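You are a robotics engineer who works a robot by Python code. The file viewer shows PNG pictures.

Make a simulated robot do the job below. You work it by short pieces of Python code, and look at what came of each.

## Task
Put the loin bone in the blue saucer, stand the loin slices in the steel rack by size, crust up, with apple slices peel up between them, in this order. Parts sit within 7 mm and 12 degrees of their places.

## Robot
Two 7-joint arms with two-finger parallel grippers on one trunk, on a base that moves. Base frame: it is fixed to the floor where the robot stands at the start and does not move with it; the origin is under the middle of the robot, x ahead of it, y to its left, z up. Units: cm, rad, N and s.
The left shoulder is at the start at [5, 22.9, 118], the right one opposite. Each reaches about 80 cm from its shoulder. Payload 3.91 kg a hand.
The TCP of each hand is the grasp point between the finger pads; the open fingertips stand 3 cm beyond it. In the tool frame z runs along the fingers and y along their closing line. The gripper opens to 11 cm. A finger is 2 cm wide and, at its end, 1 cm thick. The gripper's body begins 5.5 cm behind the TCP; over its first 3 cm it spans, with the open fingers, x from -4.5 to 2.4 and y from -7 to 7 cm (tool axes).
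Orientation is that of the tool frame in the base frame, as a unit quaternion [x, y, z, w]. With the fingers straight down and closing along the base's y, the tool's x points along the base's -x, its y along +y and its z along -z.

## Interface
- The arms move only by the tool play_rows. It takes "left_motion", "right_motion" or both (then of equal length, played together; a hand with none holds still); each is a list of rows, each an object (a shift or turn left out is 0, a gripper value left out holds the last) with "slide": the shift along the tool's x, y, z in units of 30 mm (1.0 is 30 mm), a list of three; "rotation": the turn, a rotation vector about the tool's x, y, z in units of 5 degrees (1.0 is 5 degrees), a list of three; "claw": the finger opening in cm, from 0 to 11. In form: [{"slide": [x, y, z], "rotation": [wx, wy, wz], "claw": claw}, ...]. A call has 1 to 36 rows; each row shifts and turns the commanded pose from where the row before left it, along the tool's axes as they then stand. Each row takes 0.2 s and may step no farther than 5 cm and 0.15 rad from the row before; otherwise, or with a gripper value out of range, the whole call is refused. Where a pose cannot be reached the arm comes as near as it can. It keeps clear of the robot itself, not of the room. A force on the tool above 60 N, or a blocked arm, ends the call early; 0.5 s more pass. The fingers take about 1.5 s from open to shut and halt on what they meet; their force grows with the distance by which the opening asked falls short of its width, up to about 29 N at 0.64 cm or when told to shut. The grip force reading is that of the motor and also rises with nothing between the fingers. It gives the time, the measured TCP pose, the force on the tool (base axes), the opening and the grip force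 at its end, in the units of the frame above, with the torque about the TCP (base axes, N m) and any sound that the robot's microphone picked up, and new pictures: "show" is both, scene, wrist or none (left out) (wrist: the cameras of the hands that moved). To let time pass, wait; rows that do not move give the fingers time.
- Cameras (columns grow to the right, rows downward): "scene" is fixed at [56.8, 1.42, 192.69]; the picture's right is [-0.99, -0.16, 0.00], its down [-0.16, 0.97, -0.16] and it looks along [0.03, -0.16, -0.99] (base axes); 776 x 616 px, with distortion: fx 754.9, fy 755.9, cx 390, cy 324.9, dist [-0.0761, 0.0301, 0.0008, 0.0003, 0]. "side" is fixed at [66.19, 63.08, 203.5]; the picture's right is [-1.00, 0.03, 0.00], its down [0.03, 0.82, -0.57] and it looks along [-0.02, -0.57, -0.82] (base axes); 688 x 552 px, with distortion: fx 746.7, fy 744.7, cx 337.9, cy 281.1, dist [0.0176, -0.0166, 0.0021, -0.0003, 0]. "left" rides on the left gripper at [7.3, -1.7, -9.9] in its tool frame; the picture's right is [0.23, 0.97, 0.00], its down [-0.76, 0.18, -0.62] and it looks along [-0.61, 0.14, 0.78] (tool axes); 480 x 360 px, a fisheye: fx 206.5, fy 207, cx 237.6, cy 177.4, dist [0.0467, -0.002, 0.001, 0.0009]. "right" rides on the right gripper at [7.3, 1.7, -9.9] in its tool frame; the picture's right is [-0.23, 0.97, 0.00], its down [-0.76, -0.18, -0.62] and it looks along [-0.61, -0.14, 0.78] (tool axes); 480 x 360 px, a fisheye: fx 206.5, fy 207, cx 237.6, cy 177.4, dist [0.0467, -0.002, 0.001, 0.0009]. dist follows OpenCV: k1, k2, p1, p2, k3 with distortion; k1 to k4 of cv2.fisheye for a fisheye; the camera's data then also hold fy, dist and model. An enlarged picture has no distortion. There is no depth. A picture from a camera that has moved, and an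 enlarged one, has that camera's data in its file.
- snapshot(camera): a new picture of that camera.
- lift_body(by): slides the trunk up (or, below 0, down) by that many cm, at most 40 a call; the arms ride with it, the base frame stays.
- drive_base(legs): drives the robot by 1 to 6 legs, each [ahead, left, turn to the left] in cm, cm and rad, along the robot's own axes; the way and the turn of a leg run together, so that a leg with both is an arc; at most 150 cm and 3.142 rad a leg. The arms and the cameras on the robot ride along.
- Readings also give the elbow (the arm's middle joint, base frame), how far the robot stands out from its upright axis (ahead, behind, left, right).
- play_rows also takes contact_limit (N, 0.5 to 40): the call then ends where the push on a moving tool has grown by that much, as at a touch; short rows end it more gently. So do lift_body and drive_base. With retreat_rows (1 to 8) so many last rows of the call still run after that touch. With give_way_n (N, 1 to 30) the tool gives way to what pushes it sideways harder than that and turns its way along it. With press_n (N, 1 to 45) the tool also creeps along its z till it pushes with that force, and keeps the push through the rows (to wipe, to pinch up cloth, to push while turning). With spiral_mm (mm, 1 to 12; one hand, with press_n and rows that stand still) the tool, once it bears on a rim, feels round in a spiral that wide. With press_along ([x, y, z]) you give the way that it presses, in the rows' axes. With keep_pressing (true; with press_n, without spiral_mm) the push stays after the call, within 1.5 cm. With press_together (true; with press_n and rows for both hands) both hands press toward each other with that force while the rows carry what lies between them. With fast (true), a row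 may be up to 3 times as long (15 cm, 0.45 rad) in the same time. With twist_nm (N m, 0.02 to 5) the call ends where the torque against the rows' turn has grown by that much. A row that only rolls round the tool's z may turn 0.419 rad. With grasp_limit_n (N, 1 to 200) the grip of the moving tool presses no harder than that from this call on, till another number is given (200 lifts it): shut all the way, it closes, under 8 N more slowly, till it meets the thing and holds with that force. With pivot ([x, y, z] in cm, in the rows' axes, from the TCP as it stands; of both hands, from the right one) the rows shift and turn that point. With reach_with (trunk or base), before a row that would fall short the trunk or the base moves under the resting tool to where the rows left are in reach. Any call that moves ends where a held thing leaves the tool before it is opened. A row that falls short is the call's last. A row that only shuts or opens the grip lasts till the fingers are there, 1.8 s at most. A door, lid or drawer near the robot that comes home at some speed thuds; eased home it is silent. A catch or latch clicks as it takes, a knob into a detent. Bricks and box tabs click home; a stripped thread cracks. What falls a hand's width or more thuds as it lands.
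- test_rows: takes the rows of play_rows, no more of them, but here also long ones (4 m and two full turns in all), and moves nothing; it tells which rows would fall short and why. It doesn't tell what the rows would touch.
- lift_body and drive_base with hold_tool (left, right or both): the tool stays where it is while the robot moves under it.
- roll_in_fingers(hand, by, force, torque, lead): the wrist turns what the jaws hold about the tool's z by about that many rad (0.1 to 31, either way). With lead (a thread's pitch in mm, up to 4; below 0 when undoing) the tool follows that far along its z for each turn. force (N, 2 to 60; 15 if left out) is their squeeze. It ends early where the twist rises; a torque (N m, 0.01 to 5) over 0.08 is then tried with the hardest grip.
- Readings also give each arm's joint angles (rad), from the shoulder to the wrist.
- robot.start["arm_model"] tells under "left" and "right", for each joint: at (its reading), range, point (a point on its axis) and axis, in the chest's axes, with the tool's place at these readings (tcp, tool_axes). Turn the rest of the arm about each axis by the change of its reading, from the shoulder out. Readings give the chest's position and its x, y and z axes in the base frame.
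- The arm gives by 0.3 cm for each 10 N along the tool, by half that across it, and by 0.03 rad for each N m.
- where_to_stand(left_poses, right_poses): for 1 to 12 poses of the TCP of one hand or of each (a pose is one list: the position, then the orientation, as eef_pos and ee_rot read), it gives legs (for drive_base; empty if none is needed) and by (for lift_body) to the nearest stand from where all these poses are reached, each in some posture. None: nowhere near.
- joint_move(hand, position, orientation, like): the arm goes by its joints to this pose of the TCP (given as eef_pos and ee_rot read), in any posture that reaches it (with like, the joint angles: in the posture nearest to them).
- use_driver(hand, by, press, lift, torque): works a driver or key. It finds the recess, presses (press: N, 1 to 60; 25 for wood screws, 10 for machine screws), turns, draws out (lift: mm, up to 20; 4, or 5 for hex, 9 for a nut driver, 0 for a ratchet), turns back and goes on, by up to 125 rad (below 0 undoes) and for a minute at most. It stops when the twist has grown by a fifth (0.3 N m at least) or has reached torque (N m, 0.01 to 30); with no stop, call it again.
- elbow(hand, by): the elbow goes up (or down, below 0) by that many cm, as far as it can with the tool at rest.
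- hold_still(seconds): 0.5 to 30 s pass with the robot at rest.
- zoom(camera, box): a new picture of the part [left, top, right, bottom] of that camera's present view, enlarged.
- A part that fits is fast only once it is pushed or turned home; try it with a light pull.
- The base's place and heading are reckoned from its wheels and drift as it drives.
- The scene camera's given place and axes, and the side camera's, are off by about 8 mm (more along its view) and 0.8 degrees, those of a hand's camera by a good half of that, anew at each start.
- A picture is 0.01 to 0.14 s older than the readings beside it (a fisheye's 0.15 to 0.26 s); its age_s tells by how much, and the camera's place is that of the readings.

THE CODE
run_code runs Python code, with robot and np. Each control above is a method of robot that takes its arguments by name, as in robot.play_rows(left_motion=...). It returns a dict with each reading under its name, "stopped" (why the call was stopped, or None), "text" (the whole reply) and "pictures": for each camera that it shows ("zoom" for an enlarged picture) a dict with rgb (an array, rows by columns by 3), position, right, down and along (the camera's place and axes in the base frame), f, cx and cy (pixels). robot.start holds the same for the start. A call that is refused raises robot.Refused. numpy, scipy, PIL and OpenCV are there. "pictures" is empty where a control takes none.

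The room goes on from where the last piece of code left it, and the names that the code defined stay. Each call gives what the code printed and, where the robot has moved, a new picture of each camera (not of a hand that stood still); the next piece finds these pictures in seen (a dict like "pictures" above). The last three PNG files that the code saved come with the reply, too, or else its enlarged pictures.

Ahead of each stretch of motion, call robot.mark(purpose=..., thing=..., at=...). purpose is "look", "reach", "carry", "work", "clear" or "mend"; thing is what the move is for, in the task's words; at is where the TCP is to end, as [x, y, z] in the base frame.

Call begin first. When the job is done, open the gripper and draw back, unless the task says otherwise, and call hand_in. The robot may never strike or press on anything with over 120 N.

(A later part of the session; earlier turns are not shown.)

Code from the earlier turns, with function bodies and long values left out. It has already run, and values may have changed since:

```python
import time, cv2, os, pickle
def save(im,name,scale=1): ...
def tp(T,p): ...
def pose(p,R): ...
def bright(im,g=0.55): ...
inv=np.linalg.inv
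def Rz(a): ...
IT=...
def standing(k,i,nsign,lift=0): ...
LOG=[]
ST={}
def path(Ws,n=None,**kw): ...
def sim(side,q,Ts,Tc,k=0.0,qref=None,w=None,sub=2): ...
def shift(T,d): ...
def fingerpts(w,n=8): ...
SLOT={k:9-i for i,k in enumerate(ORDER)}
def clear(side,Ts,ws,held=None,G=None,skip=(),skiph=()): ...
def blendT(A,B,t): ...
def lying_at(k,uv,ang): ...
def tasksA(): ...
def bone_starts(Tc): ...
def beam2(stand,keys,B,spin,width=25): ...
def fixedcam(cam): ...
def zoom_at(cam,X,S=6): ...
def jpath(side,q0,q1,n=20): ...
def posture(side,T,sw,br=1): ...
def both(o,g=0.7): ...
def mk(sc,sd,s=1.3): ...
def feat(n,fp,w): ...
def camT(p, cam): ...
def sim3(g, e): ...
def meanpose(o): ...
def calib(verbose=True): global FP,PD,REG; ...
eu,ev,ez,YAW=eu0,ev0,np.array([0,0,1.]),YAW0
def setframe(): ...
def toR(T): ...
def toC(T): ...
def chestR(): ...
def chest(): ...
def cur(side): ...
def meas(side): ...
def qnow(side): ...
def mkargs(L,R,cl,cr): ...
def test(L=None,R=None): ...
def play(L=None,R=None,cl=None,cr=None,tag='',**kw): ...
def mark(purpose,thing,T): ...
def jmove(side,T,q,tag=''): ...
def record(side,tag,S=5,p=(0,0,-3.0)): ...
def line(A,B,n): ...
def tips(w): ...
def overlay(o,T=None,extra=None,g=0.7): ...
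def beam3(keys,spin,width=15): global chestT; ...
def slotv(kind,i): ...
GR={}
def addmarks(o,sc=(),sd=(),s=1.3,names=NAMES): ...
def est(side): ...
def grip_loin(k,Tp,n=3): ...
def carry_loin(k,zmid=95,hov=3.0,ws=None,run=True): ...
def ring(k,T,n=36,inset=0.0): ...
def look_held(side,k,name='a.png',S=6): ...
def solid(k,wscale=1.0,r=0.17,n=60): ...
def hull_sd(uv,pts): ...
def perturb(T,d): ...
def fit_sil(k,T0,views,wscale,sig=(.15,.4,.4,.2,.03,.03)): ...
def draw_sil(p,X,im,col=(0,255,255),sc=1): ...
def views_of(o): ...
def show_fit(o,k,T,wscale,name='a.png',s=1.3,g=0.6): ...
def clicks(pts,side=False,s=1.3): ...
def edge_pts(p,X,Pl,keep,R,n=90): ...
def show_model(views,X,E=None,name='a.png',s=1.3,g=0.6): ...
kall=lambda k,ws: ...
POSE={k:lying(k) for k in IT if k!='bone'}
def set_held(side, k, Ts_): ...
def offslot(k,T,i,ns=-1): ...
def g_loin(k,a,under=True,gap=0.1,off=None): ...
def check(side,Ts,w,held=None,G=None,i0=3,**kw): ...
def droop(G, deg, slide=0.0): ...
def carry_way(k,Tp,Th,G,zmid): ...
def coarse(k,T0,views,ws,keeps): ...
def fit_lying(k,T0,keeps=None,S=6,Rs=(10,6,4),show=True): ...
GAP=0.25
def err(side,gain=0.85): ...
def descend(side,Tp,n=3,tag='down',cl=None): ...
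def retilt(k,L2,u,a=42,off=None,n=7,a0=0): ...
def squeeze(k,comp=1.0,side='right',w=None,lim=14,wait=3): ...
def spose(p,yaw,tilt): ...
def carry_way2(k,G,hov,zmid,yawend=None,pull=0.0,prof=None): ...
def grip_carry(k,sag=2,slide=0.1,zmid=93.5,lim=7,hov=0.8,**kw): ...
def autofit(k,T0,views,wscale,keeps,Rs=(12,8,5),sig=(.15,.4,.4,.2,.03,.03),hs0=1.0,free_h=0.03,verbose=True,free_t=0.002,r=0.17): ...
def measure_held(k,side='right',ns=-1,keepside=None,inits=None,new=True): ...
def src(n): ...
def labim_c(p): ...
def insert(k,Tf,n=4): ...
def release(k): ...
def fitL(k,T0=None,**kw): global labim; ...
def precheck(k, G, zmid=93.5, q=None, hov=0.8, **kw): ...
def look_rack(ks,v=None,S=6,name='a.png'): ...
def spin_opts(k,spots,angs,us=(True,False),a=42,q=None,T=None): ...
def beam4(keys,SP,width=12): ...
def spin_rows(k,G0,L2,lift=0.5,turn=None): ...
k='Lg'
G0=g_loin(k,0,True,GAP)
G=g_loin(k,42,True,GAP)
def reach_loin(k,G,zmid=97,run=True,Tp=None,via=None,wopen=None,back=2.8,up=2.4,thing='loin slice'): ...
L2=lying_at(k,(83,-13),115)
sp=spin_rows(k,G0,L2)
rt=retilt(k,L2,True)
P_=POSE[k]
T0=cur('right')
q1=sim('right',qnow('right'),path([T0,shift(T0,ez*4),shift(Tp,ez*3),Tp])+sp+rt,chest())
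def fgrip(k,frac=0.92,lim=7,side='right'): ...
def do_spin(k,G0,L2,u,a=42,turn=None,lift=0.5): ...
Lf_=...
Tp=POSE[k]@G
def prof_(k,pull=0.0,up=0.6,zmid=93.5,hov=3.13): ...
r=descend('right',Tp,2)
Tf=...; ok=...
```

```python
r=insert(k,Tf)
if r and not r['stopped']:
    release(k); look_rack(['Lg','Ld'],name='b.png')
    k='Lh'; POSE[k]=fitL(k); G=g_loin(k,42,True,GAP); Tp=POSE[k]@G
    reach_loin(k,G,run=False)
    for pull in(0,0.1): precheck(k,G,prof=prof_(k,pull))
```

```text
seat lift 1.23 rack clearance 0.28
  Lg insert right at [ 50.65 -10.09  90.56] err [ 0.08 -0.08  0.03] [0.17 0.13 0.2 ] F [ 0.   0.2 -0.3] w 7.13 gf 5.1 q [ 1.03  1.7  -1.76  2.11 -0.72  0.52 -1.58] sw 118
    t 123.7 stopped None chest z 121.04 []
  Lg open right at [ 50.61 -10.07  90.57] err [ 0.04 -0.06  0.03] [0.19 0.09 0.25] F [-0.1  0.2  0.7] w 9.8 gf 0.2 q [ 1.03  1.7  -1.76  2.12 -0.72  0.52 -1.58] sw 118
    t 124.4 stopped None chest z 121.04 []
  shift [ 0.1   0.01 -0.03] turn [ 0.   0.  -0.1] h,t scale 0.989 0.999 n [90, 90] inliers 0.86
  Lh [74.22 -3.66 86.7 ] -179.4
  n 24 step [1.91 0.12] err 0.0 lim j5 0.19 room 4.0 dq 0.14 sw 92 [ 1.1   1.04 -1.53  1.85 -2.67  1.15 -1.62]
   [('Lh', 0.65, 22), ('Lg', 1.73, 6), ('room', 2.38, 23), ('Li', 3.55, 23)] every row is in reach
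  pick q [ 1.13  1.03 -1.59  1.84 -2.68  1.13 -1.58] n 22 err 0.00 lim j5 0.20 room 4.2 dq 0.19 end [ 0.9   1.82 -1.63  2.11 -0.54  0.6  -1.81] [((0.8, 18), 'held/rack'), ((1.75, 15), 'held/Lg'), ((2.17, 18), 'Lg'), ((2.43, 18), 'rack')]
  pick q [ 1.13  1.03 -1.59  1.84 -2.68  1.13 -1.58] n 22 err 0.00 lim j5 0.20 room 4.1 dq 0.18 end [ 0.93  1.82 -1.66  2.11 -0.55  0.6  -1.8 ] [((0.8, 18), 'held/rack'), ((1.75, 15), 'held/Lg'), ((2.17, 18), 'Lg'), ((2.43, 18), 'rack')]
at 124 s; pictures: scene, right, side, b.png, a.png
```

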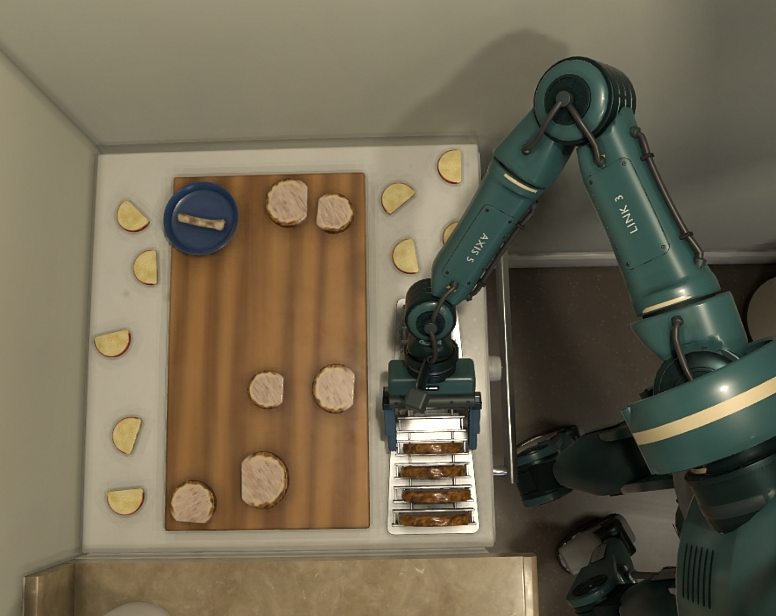

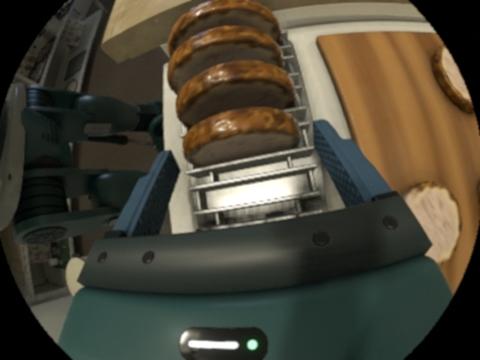

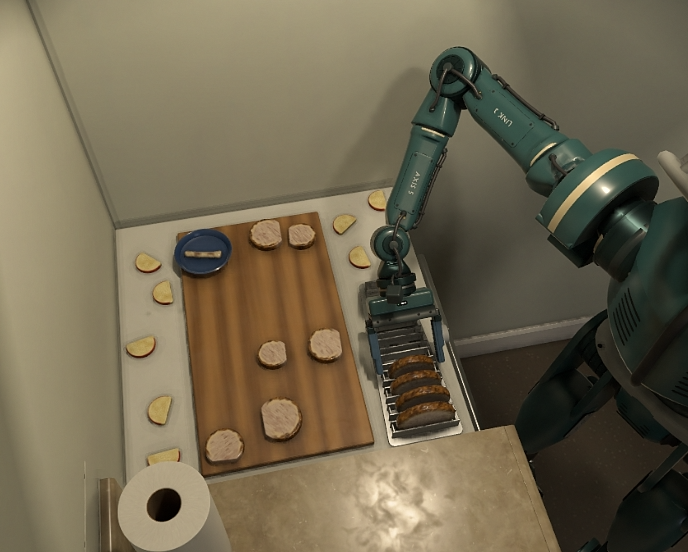

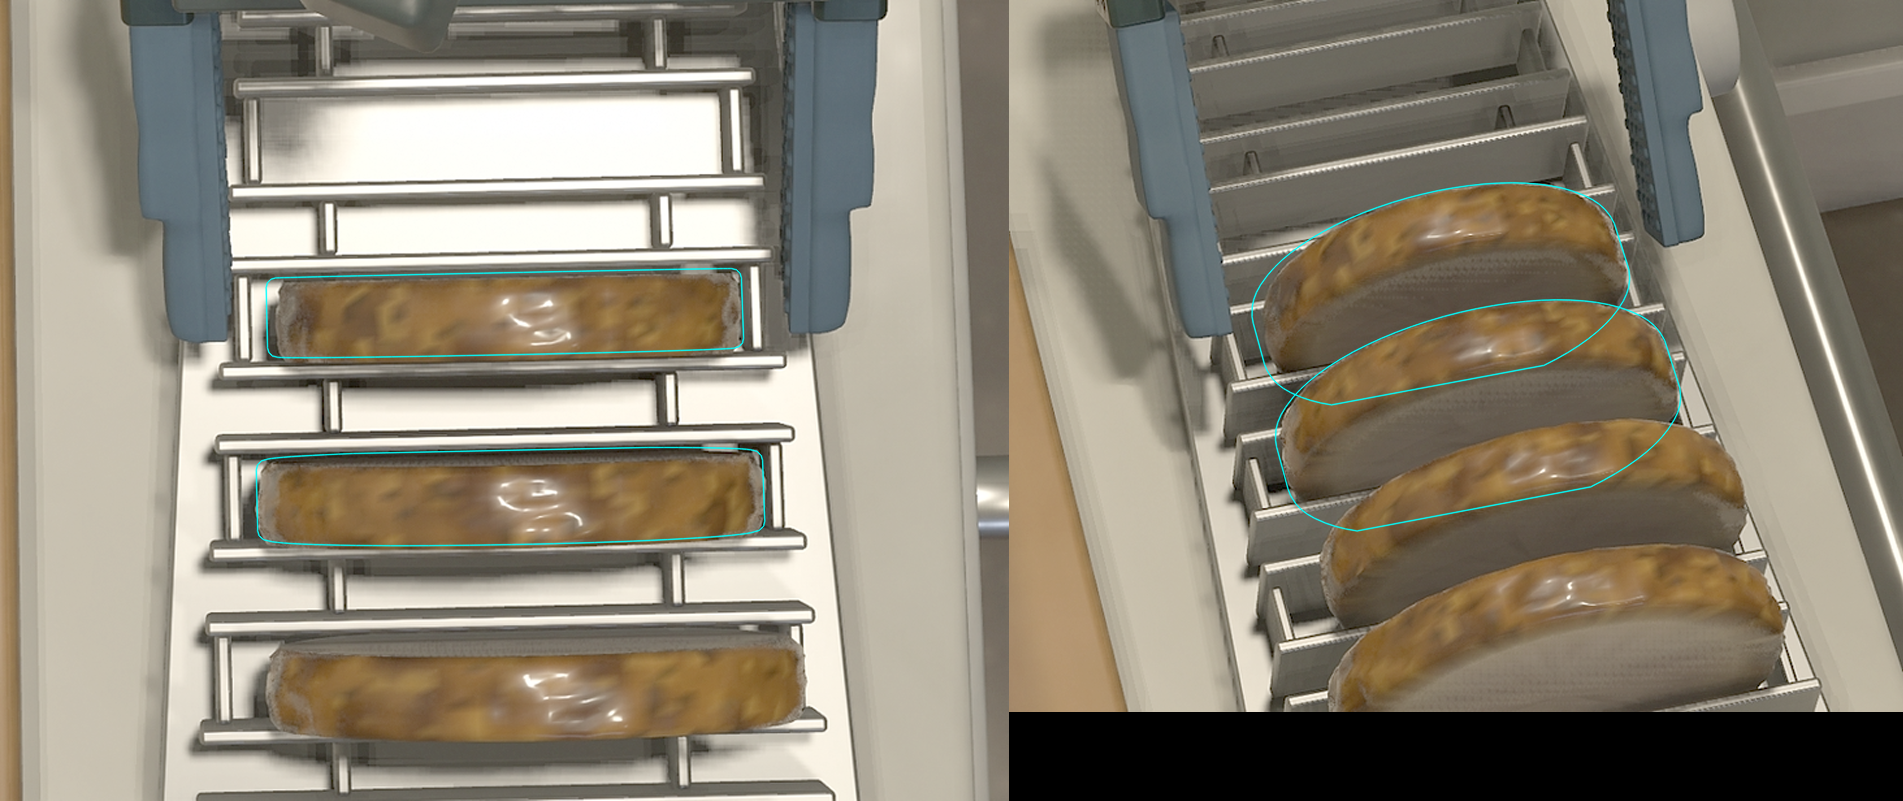

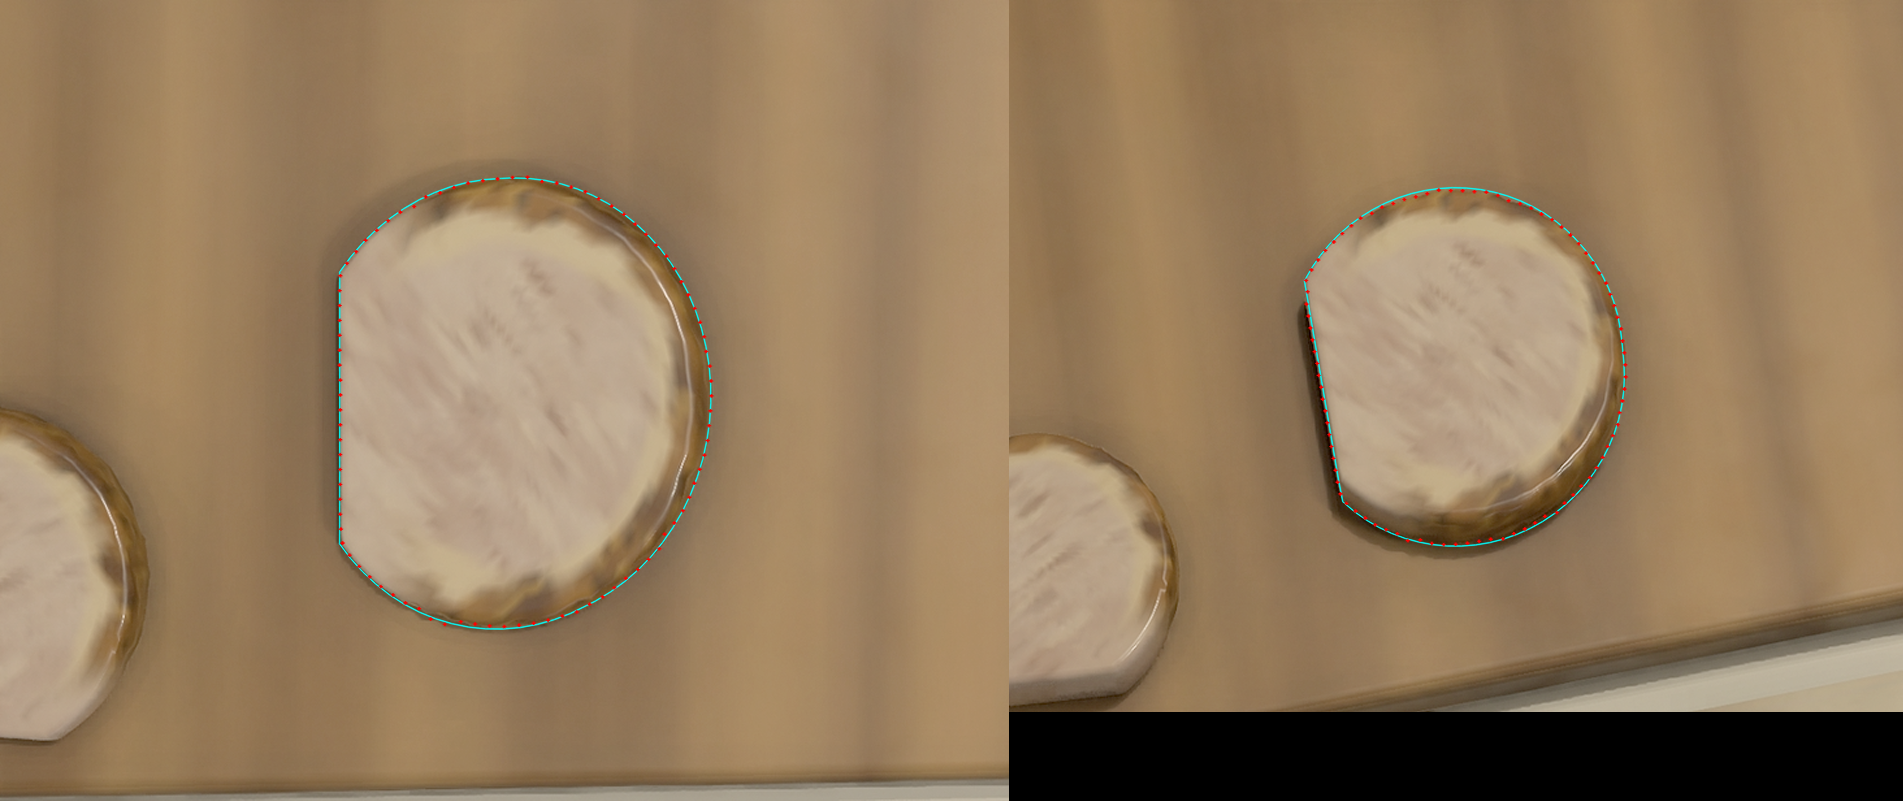

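```python
def pick_carry(k,G,prof,**kw):
    if not reach_loin(k,G,**kw): return None
    r=descend('right',POSE[k]@G,2)
    if r['stopped']: return None
    if not grip_carry(k,sag=1.0,prof=prof): return None
    return measure_held(k)
Tf=pick_carry(k,G,prof_(k,0.05))
```

```text
n 24 step [1.91 0.12] err 0.0 lim j5 0.19 room 4.0 dq 0.14 sw 92 [ 1.1   1.04 -1.53  1.85 -2.67  1.15 -1.62]
   [('Lh', 0.65, 22), ('Lg', 1.73, 6), ('room', 2.38, 23), ('Li', 3.55, 23)] every row is in reach
  Lh reach right at [72.86 -3.61 89.83] err [ 0.01  0.06 -0.15] [-0.04 -0.08  0.17] F [-0.8  0.3  0.4] w 9.25 gf 0.0 q [ 1.13  1.03 -1.58  1.84 -2.68  1.13 -1.6 ] sw 94
    t 129.5 stopped None chest z 121.26 []
  down right at [72.79 -3.77 89.13] err [-0.05 -0.05 -0.17] [ 0.02 -0.11  0.17] F [-0.1  0.6  0.4] w 9.25 gf 0.0 q [ 1.12  1.03 -1.58  1.83 -2.69  1.12 -1.59] sw 94
    t 130.3 stopped None chest z 121.26 []
   centre in tool [0.6  0.   2.77] lowest 86.23
  n 22 step [2.27 0.13] err 0.0 lim j5 0.20 room 4.2 dq 0.19 sw 121 [ 0.91  1.81 -1.63  2.11 -0.59  0.59 -1.77]
   [('held/rack', 0.8, 21), ('held/Lg', 1.73, 18), ('Lg', 2.19, 21), ('rack', 2.48, 21)] every row is in reach
  Lh grip right at [72.87 -3.7  89.22] err [ 0.02  0.02 -0.08] [-0.03 -0.14  0.14] F [ 0.2  0.3 -0.4] w 7.72 gf 2.9 q [ 1.12  1.03 -1.58  1.83 -2.69  1.12 -1.59] sw 94
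    t 131.8 stopped None chest z 121.26 []
  wait right at [72.86 -3.7  89.22] err [ 0.02  0.02 -0.09] [-0.03 -0.14  0.14] F [-1.  -0.6  0.5] w 7.19 gf 4.3 q [ 1.12  1.03 -1.58  1.83 -2.69  1.12 -1.59] sw 94
    t 132.7 stopped None chest z 121.26 []
  Lh carry right at [72.84 -3.94 91.52] err [22.33  9.44 -1.04] [-57.18 -56.49  75.35] F [0.  0.  0.1] w 5.86 gf 0.1 q [ 1.24  1.02 -1.52  1.72 -2.19  1.2  -1.88] sw 92
    t 134.1 stopped stopped in row 6 (right hand): the held thing left the tool; the commanded pose is now the measured one chest z 121.39 ['stopped in row 6 (right hand): the held thing left the tool; the commanded pose is now the measured one']
at 134 s; pictures: scene, right, side
```

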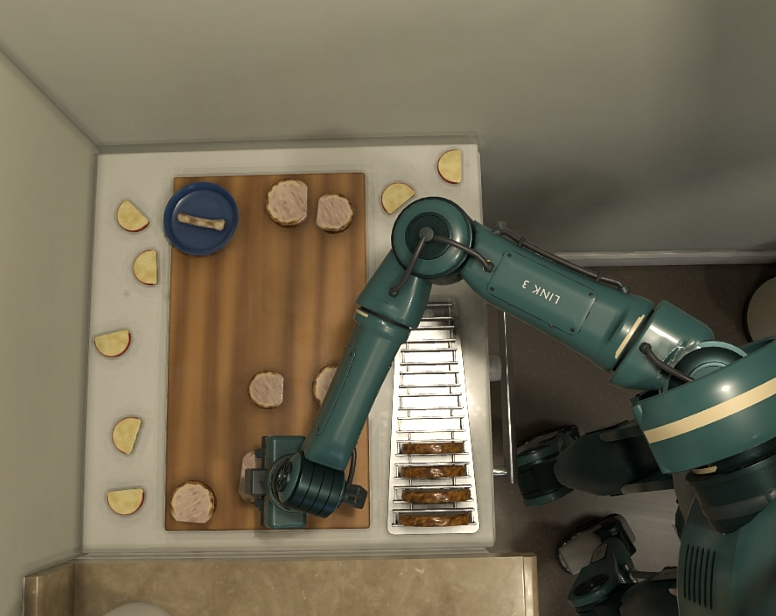

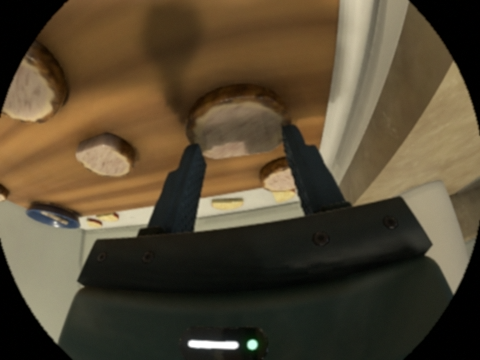

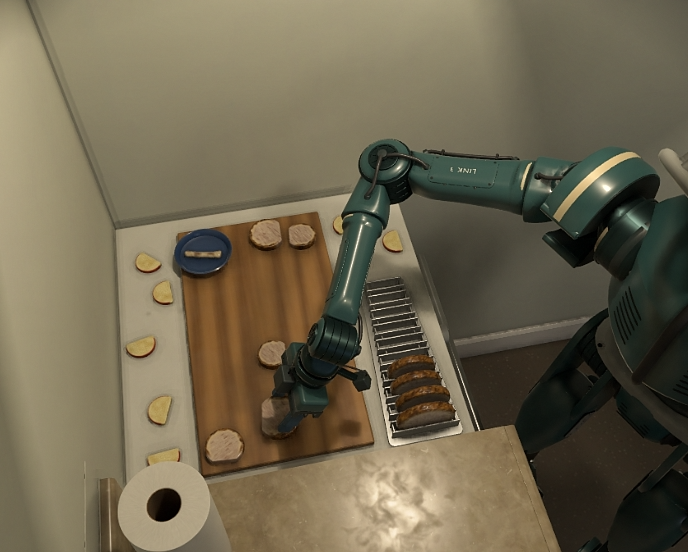

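```python
o=record('right','Lh slipped',6,p=(0,0,2.0)); save(cv2.resize(overlay(o,extra=tp(POSE[k],solid(k)[::7]),g=0.55),None,fx=1.3,fy=1.3,interpolation=cv2.INTER_CUBIC),'a.png')
z=robot.zoom(camera='right',box=[150,50,330,185])['pictures']['zoom']; save(bright(z['rgb'],0.6),'b.png')
for l in LOG[-5:]: print(l[0], {kk:l[1].get(kk) for kk in('t','right_width','right_finger_force','right_contact_force','right_contact_torque')} if isinstance(l[1],dict) else '')
print(LOG[-1][1].keys())
```

```text
Lh reach {'t': 129.5, 'right_width': 9.25, 'right_finger_force': 0.0, 'right_contact_force': [-0.8, 0.2, 0.4], 'right_contact_torque': None}
down {'t': 130.3, 'right_width': 9.25, 'right_finger_force': 0.0, 'right_contact_force': [-0.2, 0.6, 0.4], 'right_contact_torque': None}
Lh grip {'t': 131.8, 'right_width': 7.72, 'right_finger_force': 2.9, 'right_contact_force': [0.2, 0.3, -0.4], 'right_contact_torque': None}
wait {'t': 132.7, 'right_width': 7.19, 'right_finger_force': 4.3, 'right_contact_force': [-0.9, -0.8, 0.5], 'right_contact_torque': None}
Lh carry {'t': 134.1, 'right_width': 5.86, 'right_finger_force': 0.1, 'right_contact_force': [0.0, 0.0, 0.1], 'right_contact_torque': None}
dict_keys(['stopped', 't', 'left_eef_pos', 'left_ee_rot', 'left_contact_force', 'left_torque', 'left_width', 'left_finger_force', 'left_joint angles', 'left_elbow', 'right_eef_pos', 'right_ee_rot', 'right_contact_force', 'right_torque', 'right_width', 'right_finger_force', 'right_joint angles', 'right_elbow', 'trunk travel left (down, up)', 'robot x, y, heading', 'stands out', 'chest position', 'chest axes', 'T', "left joints allow a turn about the tool's z of", 'stops so far', 'stopped in leg 1', "right joints allow a turn about the tool's z of", 'left_mean force', 'right_mean force', 'stopped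 in row 4 (right hand)', 'stopped in row 8 (right hand)', 'stopped in row 2 (right hand)', 'stopped in row 6 (right hand)', 'CMD'])
at 138 s; pictures: a.png, b.png
```

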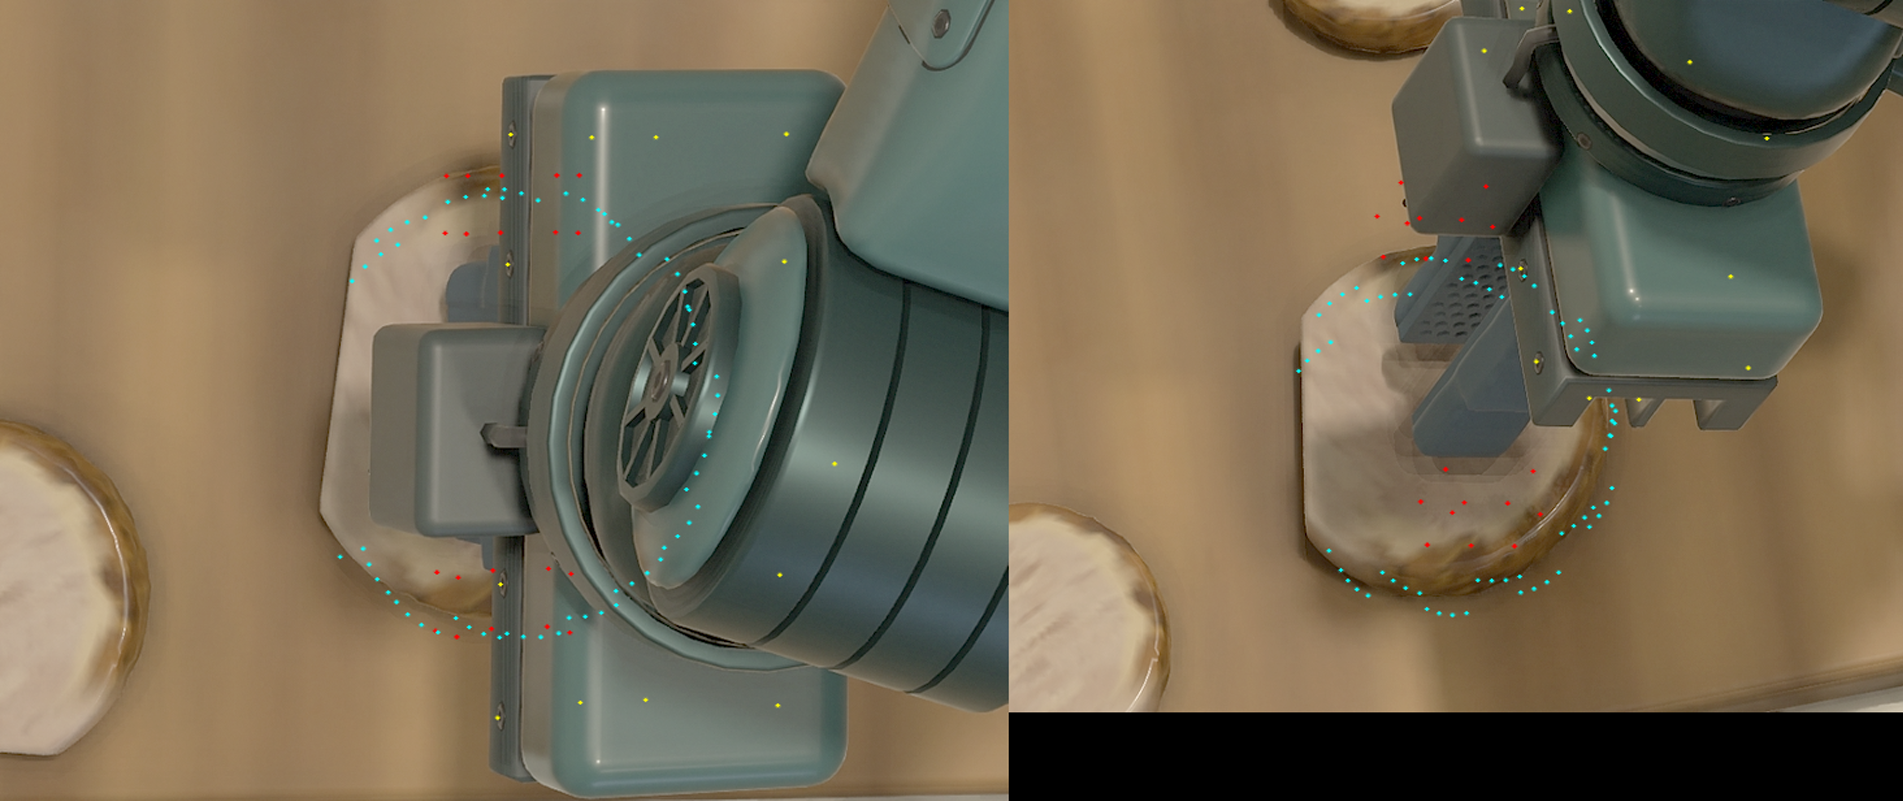

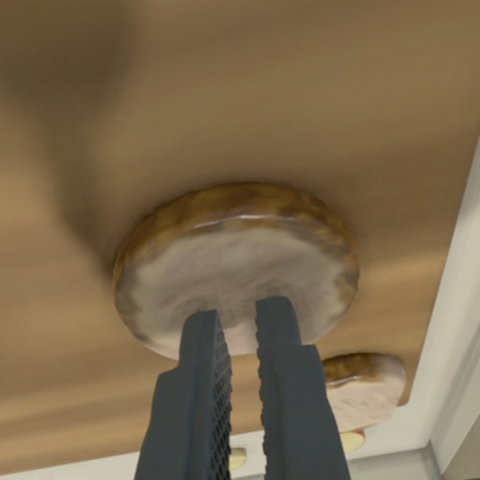

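```python
T0=pose(POSE[k][:3,3]-ev*0.4+eu*0.1,Rz(np.radians(-7))@POSE[k][:3,:3])
Lf_=fitL(k,T0,keeps=[lambda P:(P[:,0]<0.3),lambda P:(P[:,0]<0.2)|(P[:,1]<-0.5)])
print(tp(meas('right'),fingerpts(3,2))[:,2].min())
```

```text
shift [ 0.01 -0.03 -0.02] turn [ 0.   0.  -1.1] h,t scale 0.993 1.0 n [42, 66] inliers 0.84
  Lh [74.32 -4.09 86.71] 172.5
88.3678127409532
at 138 s; pictures: a.png
```

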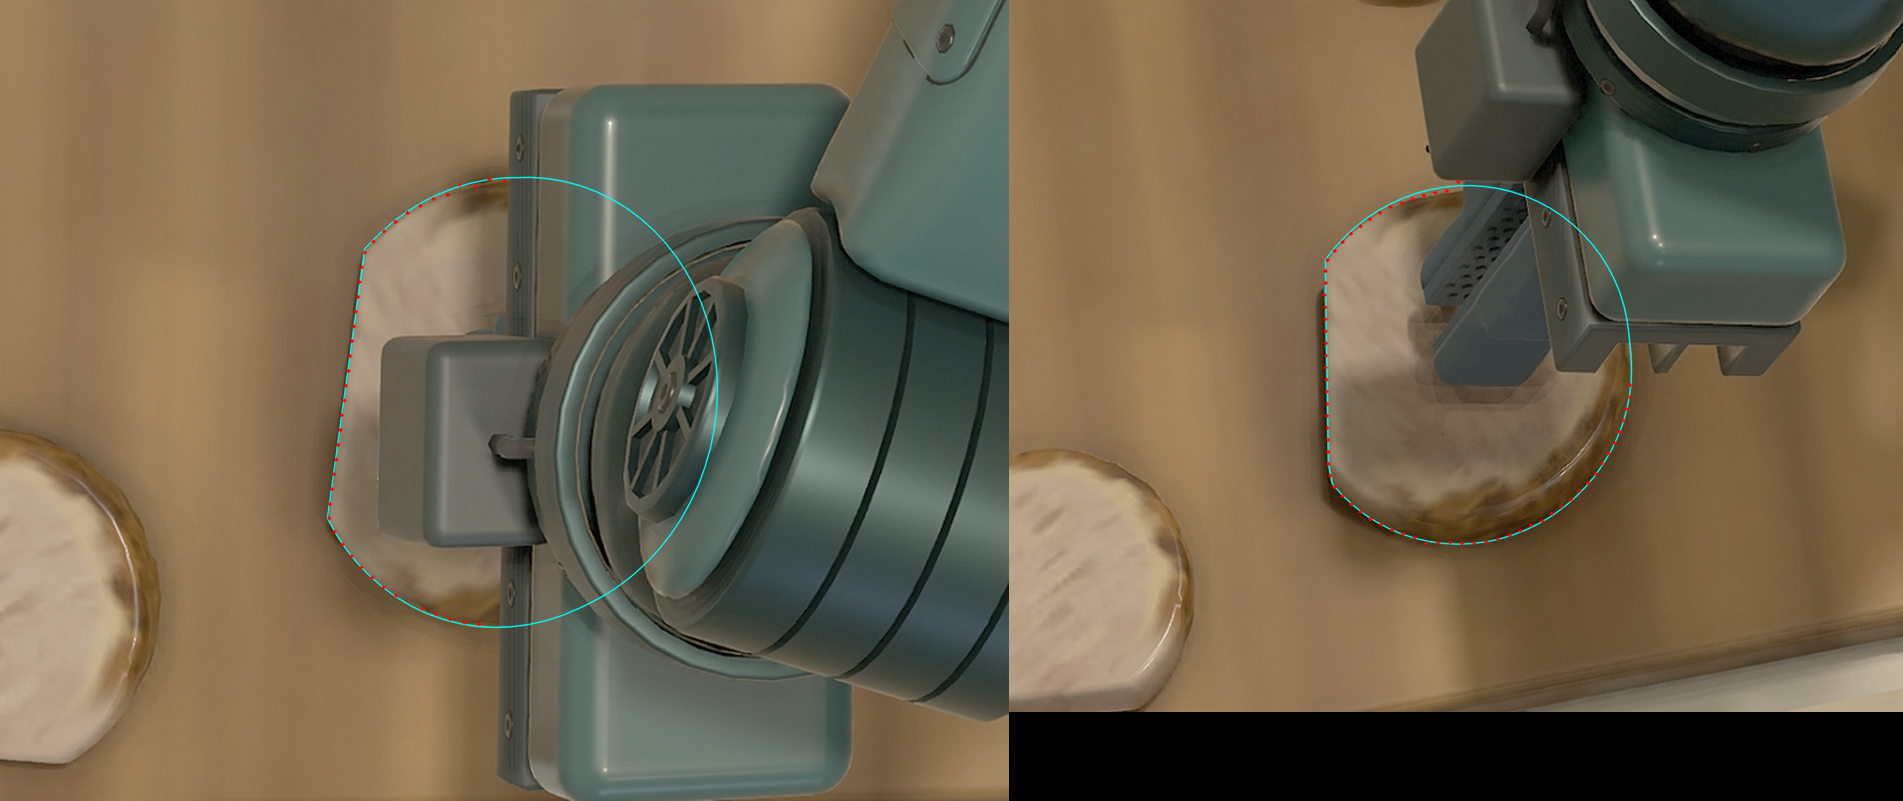

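```python
POSE[k]=Lf_; G=g_loin(k,39,True,GAP,off=0.0); Tp=POSE[k]@G
precheck(k,G,prof=prof_(k,0.05),q=sim('right',qnow('right'),line(cur('right'),Tp,5),chest())[-1][0])
Th=shift(Tp,ez*2.0); Ts=line(cur('right'),Th,7)
print(clear('right',Ts,0.5,skip=('board',)), test(R=Ts))
mark('mend','loin slice',Tp); r=play(R=Ts,cr=9.3,tag='reopen')
print(ST['right_width'])
```

```text
pick q [ 1.15  0.98 -1.58  1.78 -2.6   1.22 -1.53] n 21 err 0.00 lim j5 0.28 room 4.4 dq 0.18 end [ 0.83  1.79 -1.61  2.07 -0.38  0.61 -1.98] [((0.8, 17), 'held/rack'), ((1.78, 15), 'held/Lg'), ((2.15, 17), 'Lg'), ((2.27, 17), 'rack')]
[((0.85, 6), 'Lh'), ((3.58, 6), 'room'), ((5.43, 6), 'Lc'), ((5.46, 6), 'Li')] every row is in reach
  reopen right at [73.12 -3.97 91.2 ] err [-0.1  -0.02 -0.04] [ 0.23 -0.01  0.42] F [ 0.4 -0.3 -0.5] w 9.27 gf 0.1 q [ 1.18  1.   -1.56  1.82 -2.57  1.25 -1.56] sw 92
    t 139.4 stopped None chest z 121.38 []
9.27
at 139 s; pictures: scene, right, side
```

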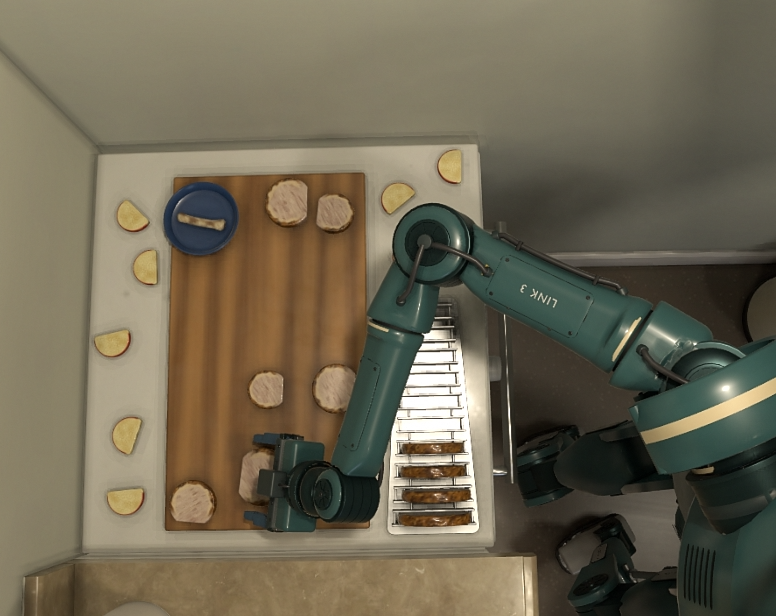

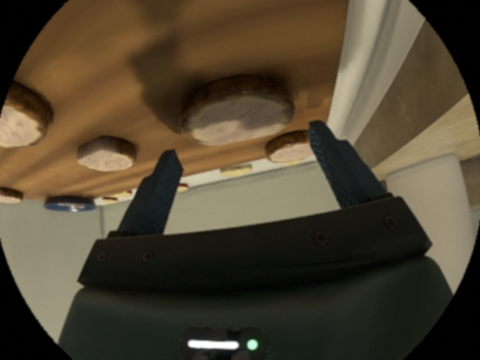

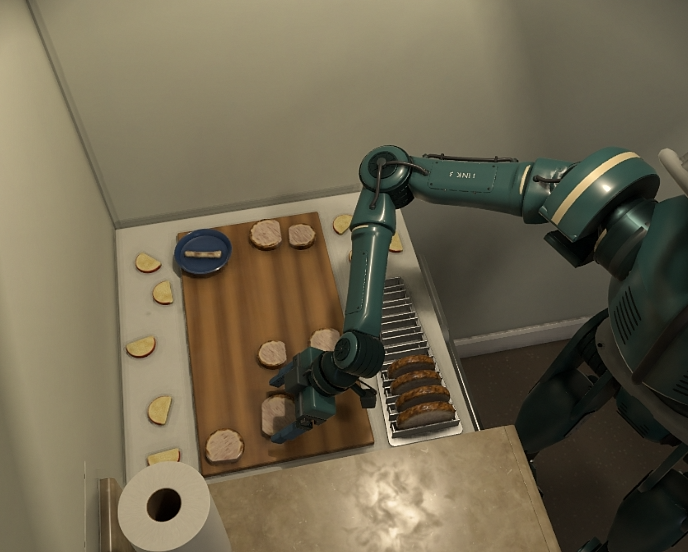

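```python
r=descend('right',Tp,4)
if not r['stopped']:
    POSE_G=inv(POSE[k])@est('right')
    print('lowest',tp(meas('right'),fingerpts(8,2))[:,2].min().round(2))
    play(R=[cur('right')],cr=0,tag='grip',grasp_limit_n=7)
    play(R=[cur('right')]*6,tag='settle')
    o=record('right','Lh gripped',6,p=(0,0,2.0)); save(cv2.resize(both(o,0.55),None,fx=1.3,fy=1.3,interpolation=cv2.INTER_CUBIC),'a.png')
    z=robot.zoom(camera='right',box=[150,50,330,185])['pictures']['zoom']; save(bright(z['rgb'],0.55),'b.png')
```

```text
down right at [73.19 -3.89 89.25] err [-0.11  0.04 -0.02] [ 0.3  -0.05  0.3 ] F [0.8 0.5 0.3] w 9.27 gf 0.0 q [ 1.14  0.98 -1.57  1.78 -2.6   1.21 -1.53] sw 93
    t 140.7 stopped None chest z 121.38 []
lowest 86.27
  grip right at [73.17 -3.88 89.28] err [-0.13  0.04  0.  ] [-0.13 -0.03  0.33] F [ 0.  -0.4  0.2] w 7.51 gf 3.7 q [ 1.14  0.98 -1.57  1.78 -2.6   1.22 -1.53] sw 93
    t 142.5 stopped None chest z 121.38 []
  settle right at [73.16 -3.91 89.29] err [-0.14  0.02  0.01] [0.02 0.18 0.32] F [ 0.4 -0.6  0. ] w 6.88 gf 4.6 q [ 1.14  0.98 -1.57  1.78 -2.6   1.22 -1.54] sw 93
    t 143.9 stopped None chest z 121.37 []
at 144 s; pictures: scene, right, side, a.png, b.png
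```

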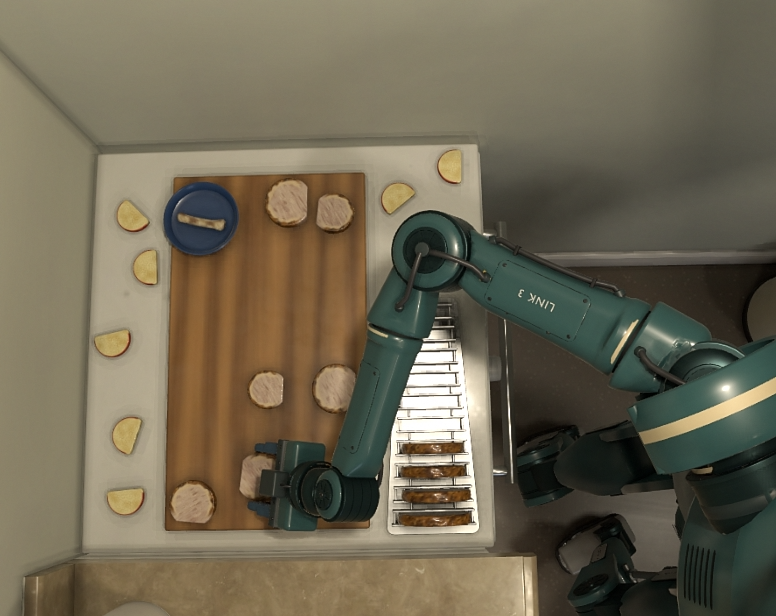

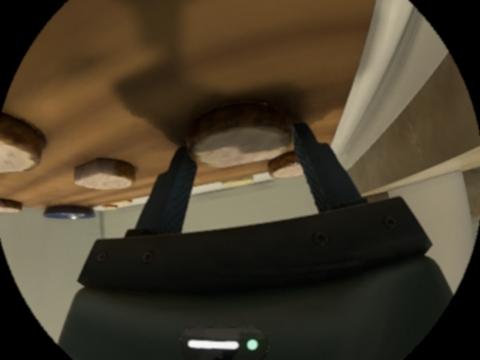

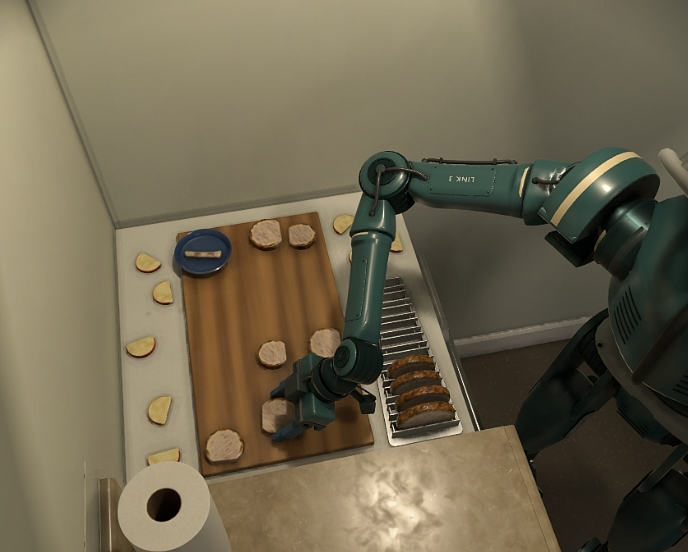

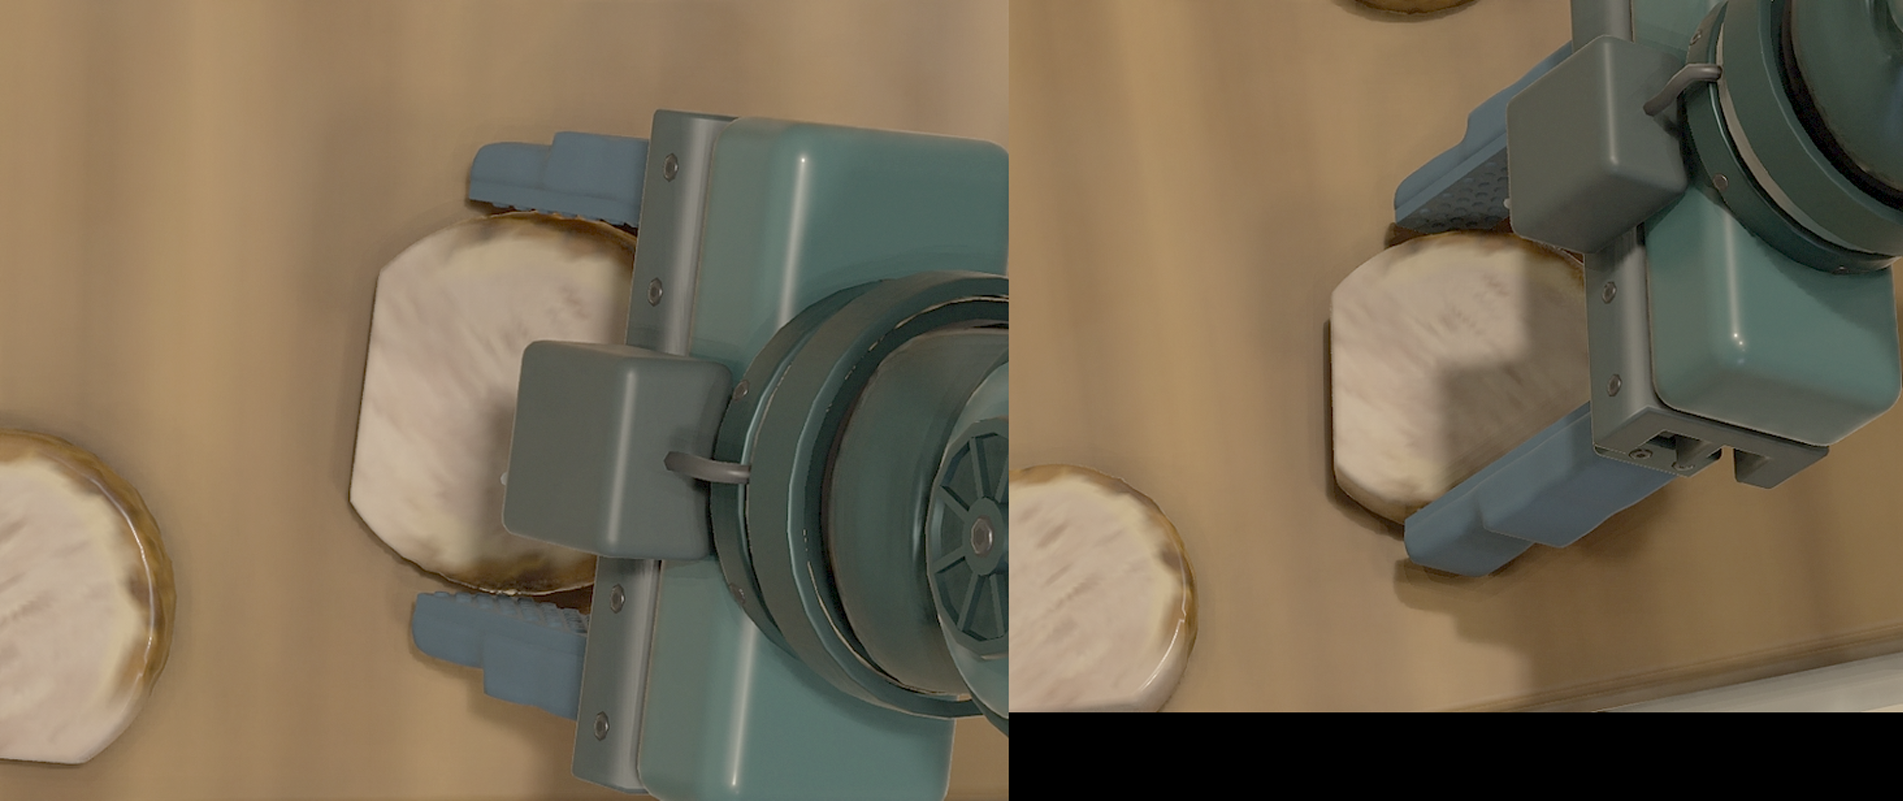

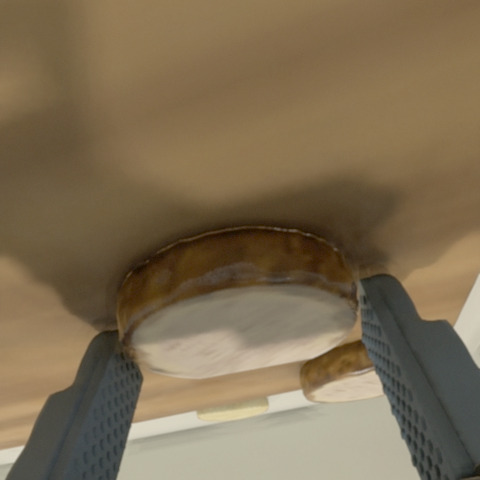

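```python
def carry_only(k,G_,prof,sag=1.0,slide=0.1,hov=0.8,**kw):
    Gi=inv(G_); Gi[1,3]=0; GR[k]=G=droop(inv(Gi),sag,slide)
    Ws=carry_way2(k,G,2.33+hov,93.5,prof=prof,**kw); T0=Ws[0]; pre=[shift(T0,ez*z) for z in(0.12,0.35)]; Ws[0]=pre[-1]
    Ts=pre+path(Ws,va=0.135,blend=0.7)
    if not check('right',Ts,IT[k]['w']*0.87,k,G,skip=('board',),skiph=('board',)): return False
    mark('carry','loin slice',standing(k,SLOT[k],-1,0.5)@G); r=play(R=Ts,tag=k+' carry'); return not r['stopped']
ok=carry_only(k,POSE_G,prof_(k,0.05))
if ok: Tf=measure_held(k)
```

```text
n 23 step [2.45 0.13] err 0.0 lim j5 0.26 room 4.4 dq 0.18 sw 124 [ 0.83  1.8  -1.61  2.08 -0.42  0.59 -1.94]
   [('held/rack', 0.8, 22), ('held/Lg', 1.78, 20), ('held/room', 1.91, 3), ('Lg', 2.15, 22)] every row is in reach
  Lh carry right at [ 50.45 -13.4   92.11] err [-0.04  0.06 -0.15] [-0.15 -0.14  0.28] F [-0.6 -0.3 -0.6] w 6.71 gf 4.5 q [ 0.83  1.8  -1.6   2.08 -0.42  0.6  -1.94] sw 124
    t 149.0 stopped None chest z 121.03 []
  inliers 126 of 139 hs 0.991
  centre off [-0.03 -0.18  2.95] tilt [ 0.8 -0.8  0.3] bottom off u,v [ 0.01 -0.14] above dividers 0.62
at 149 s; pictures: scene, right, side, a.png
```

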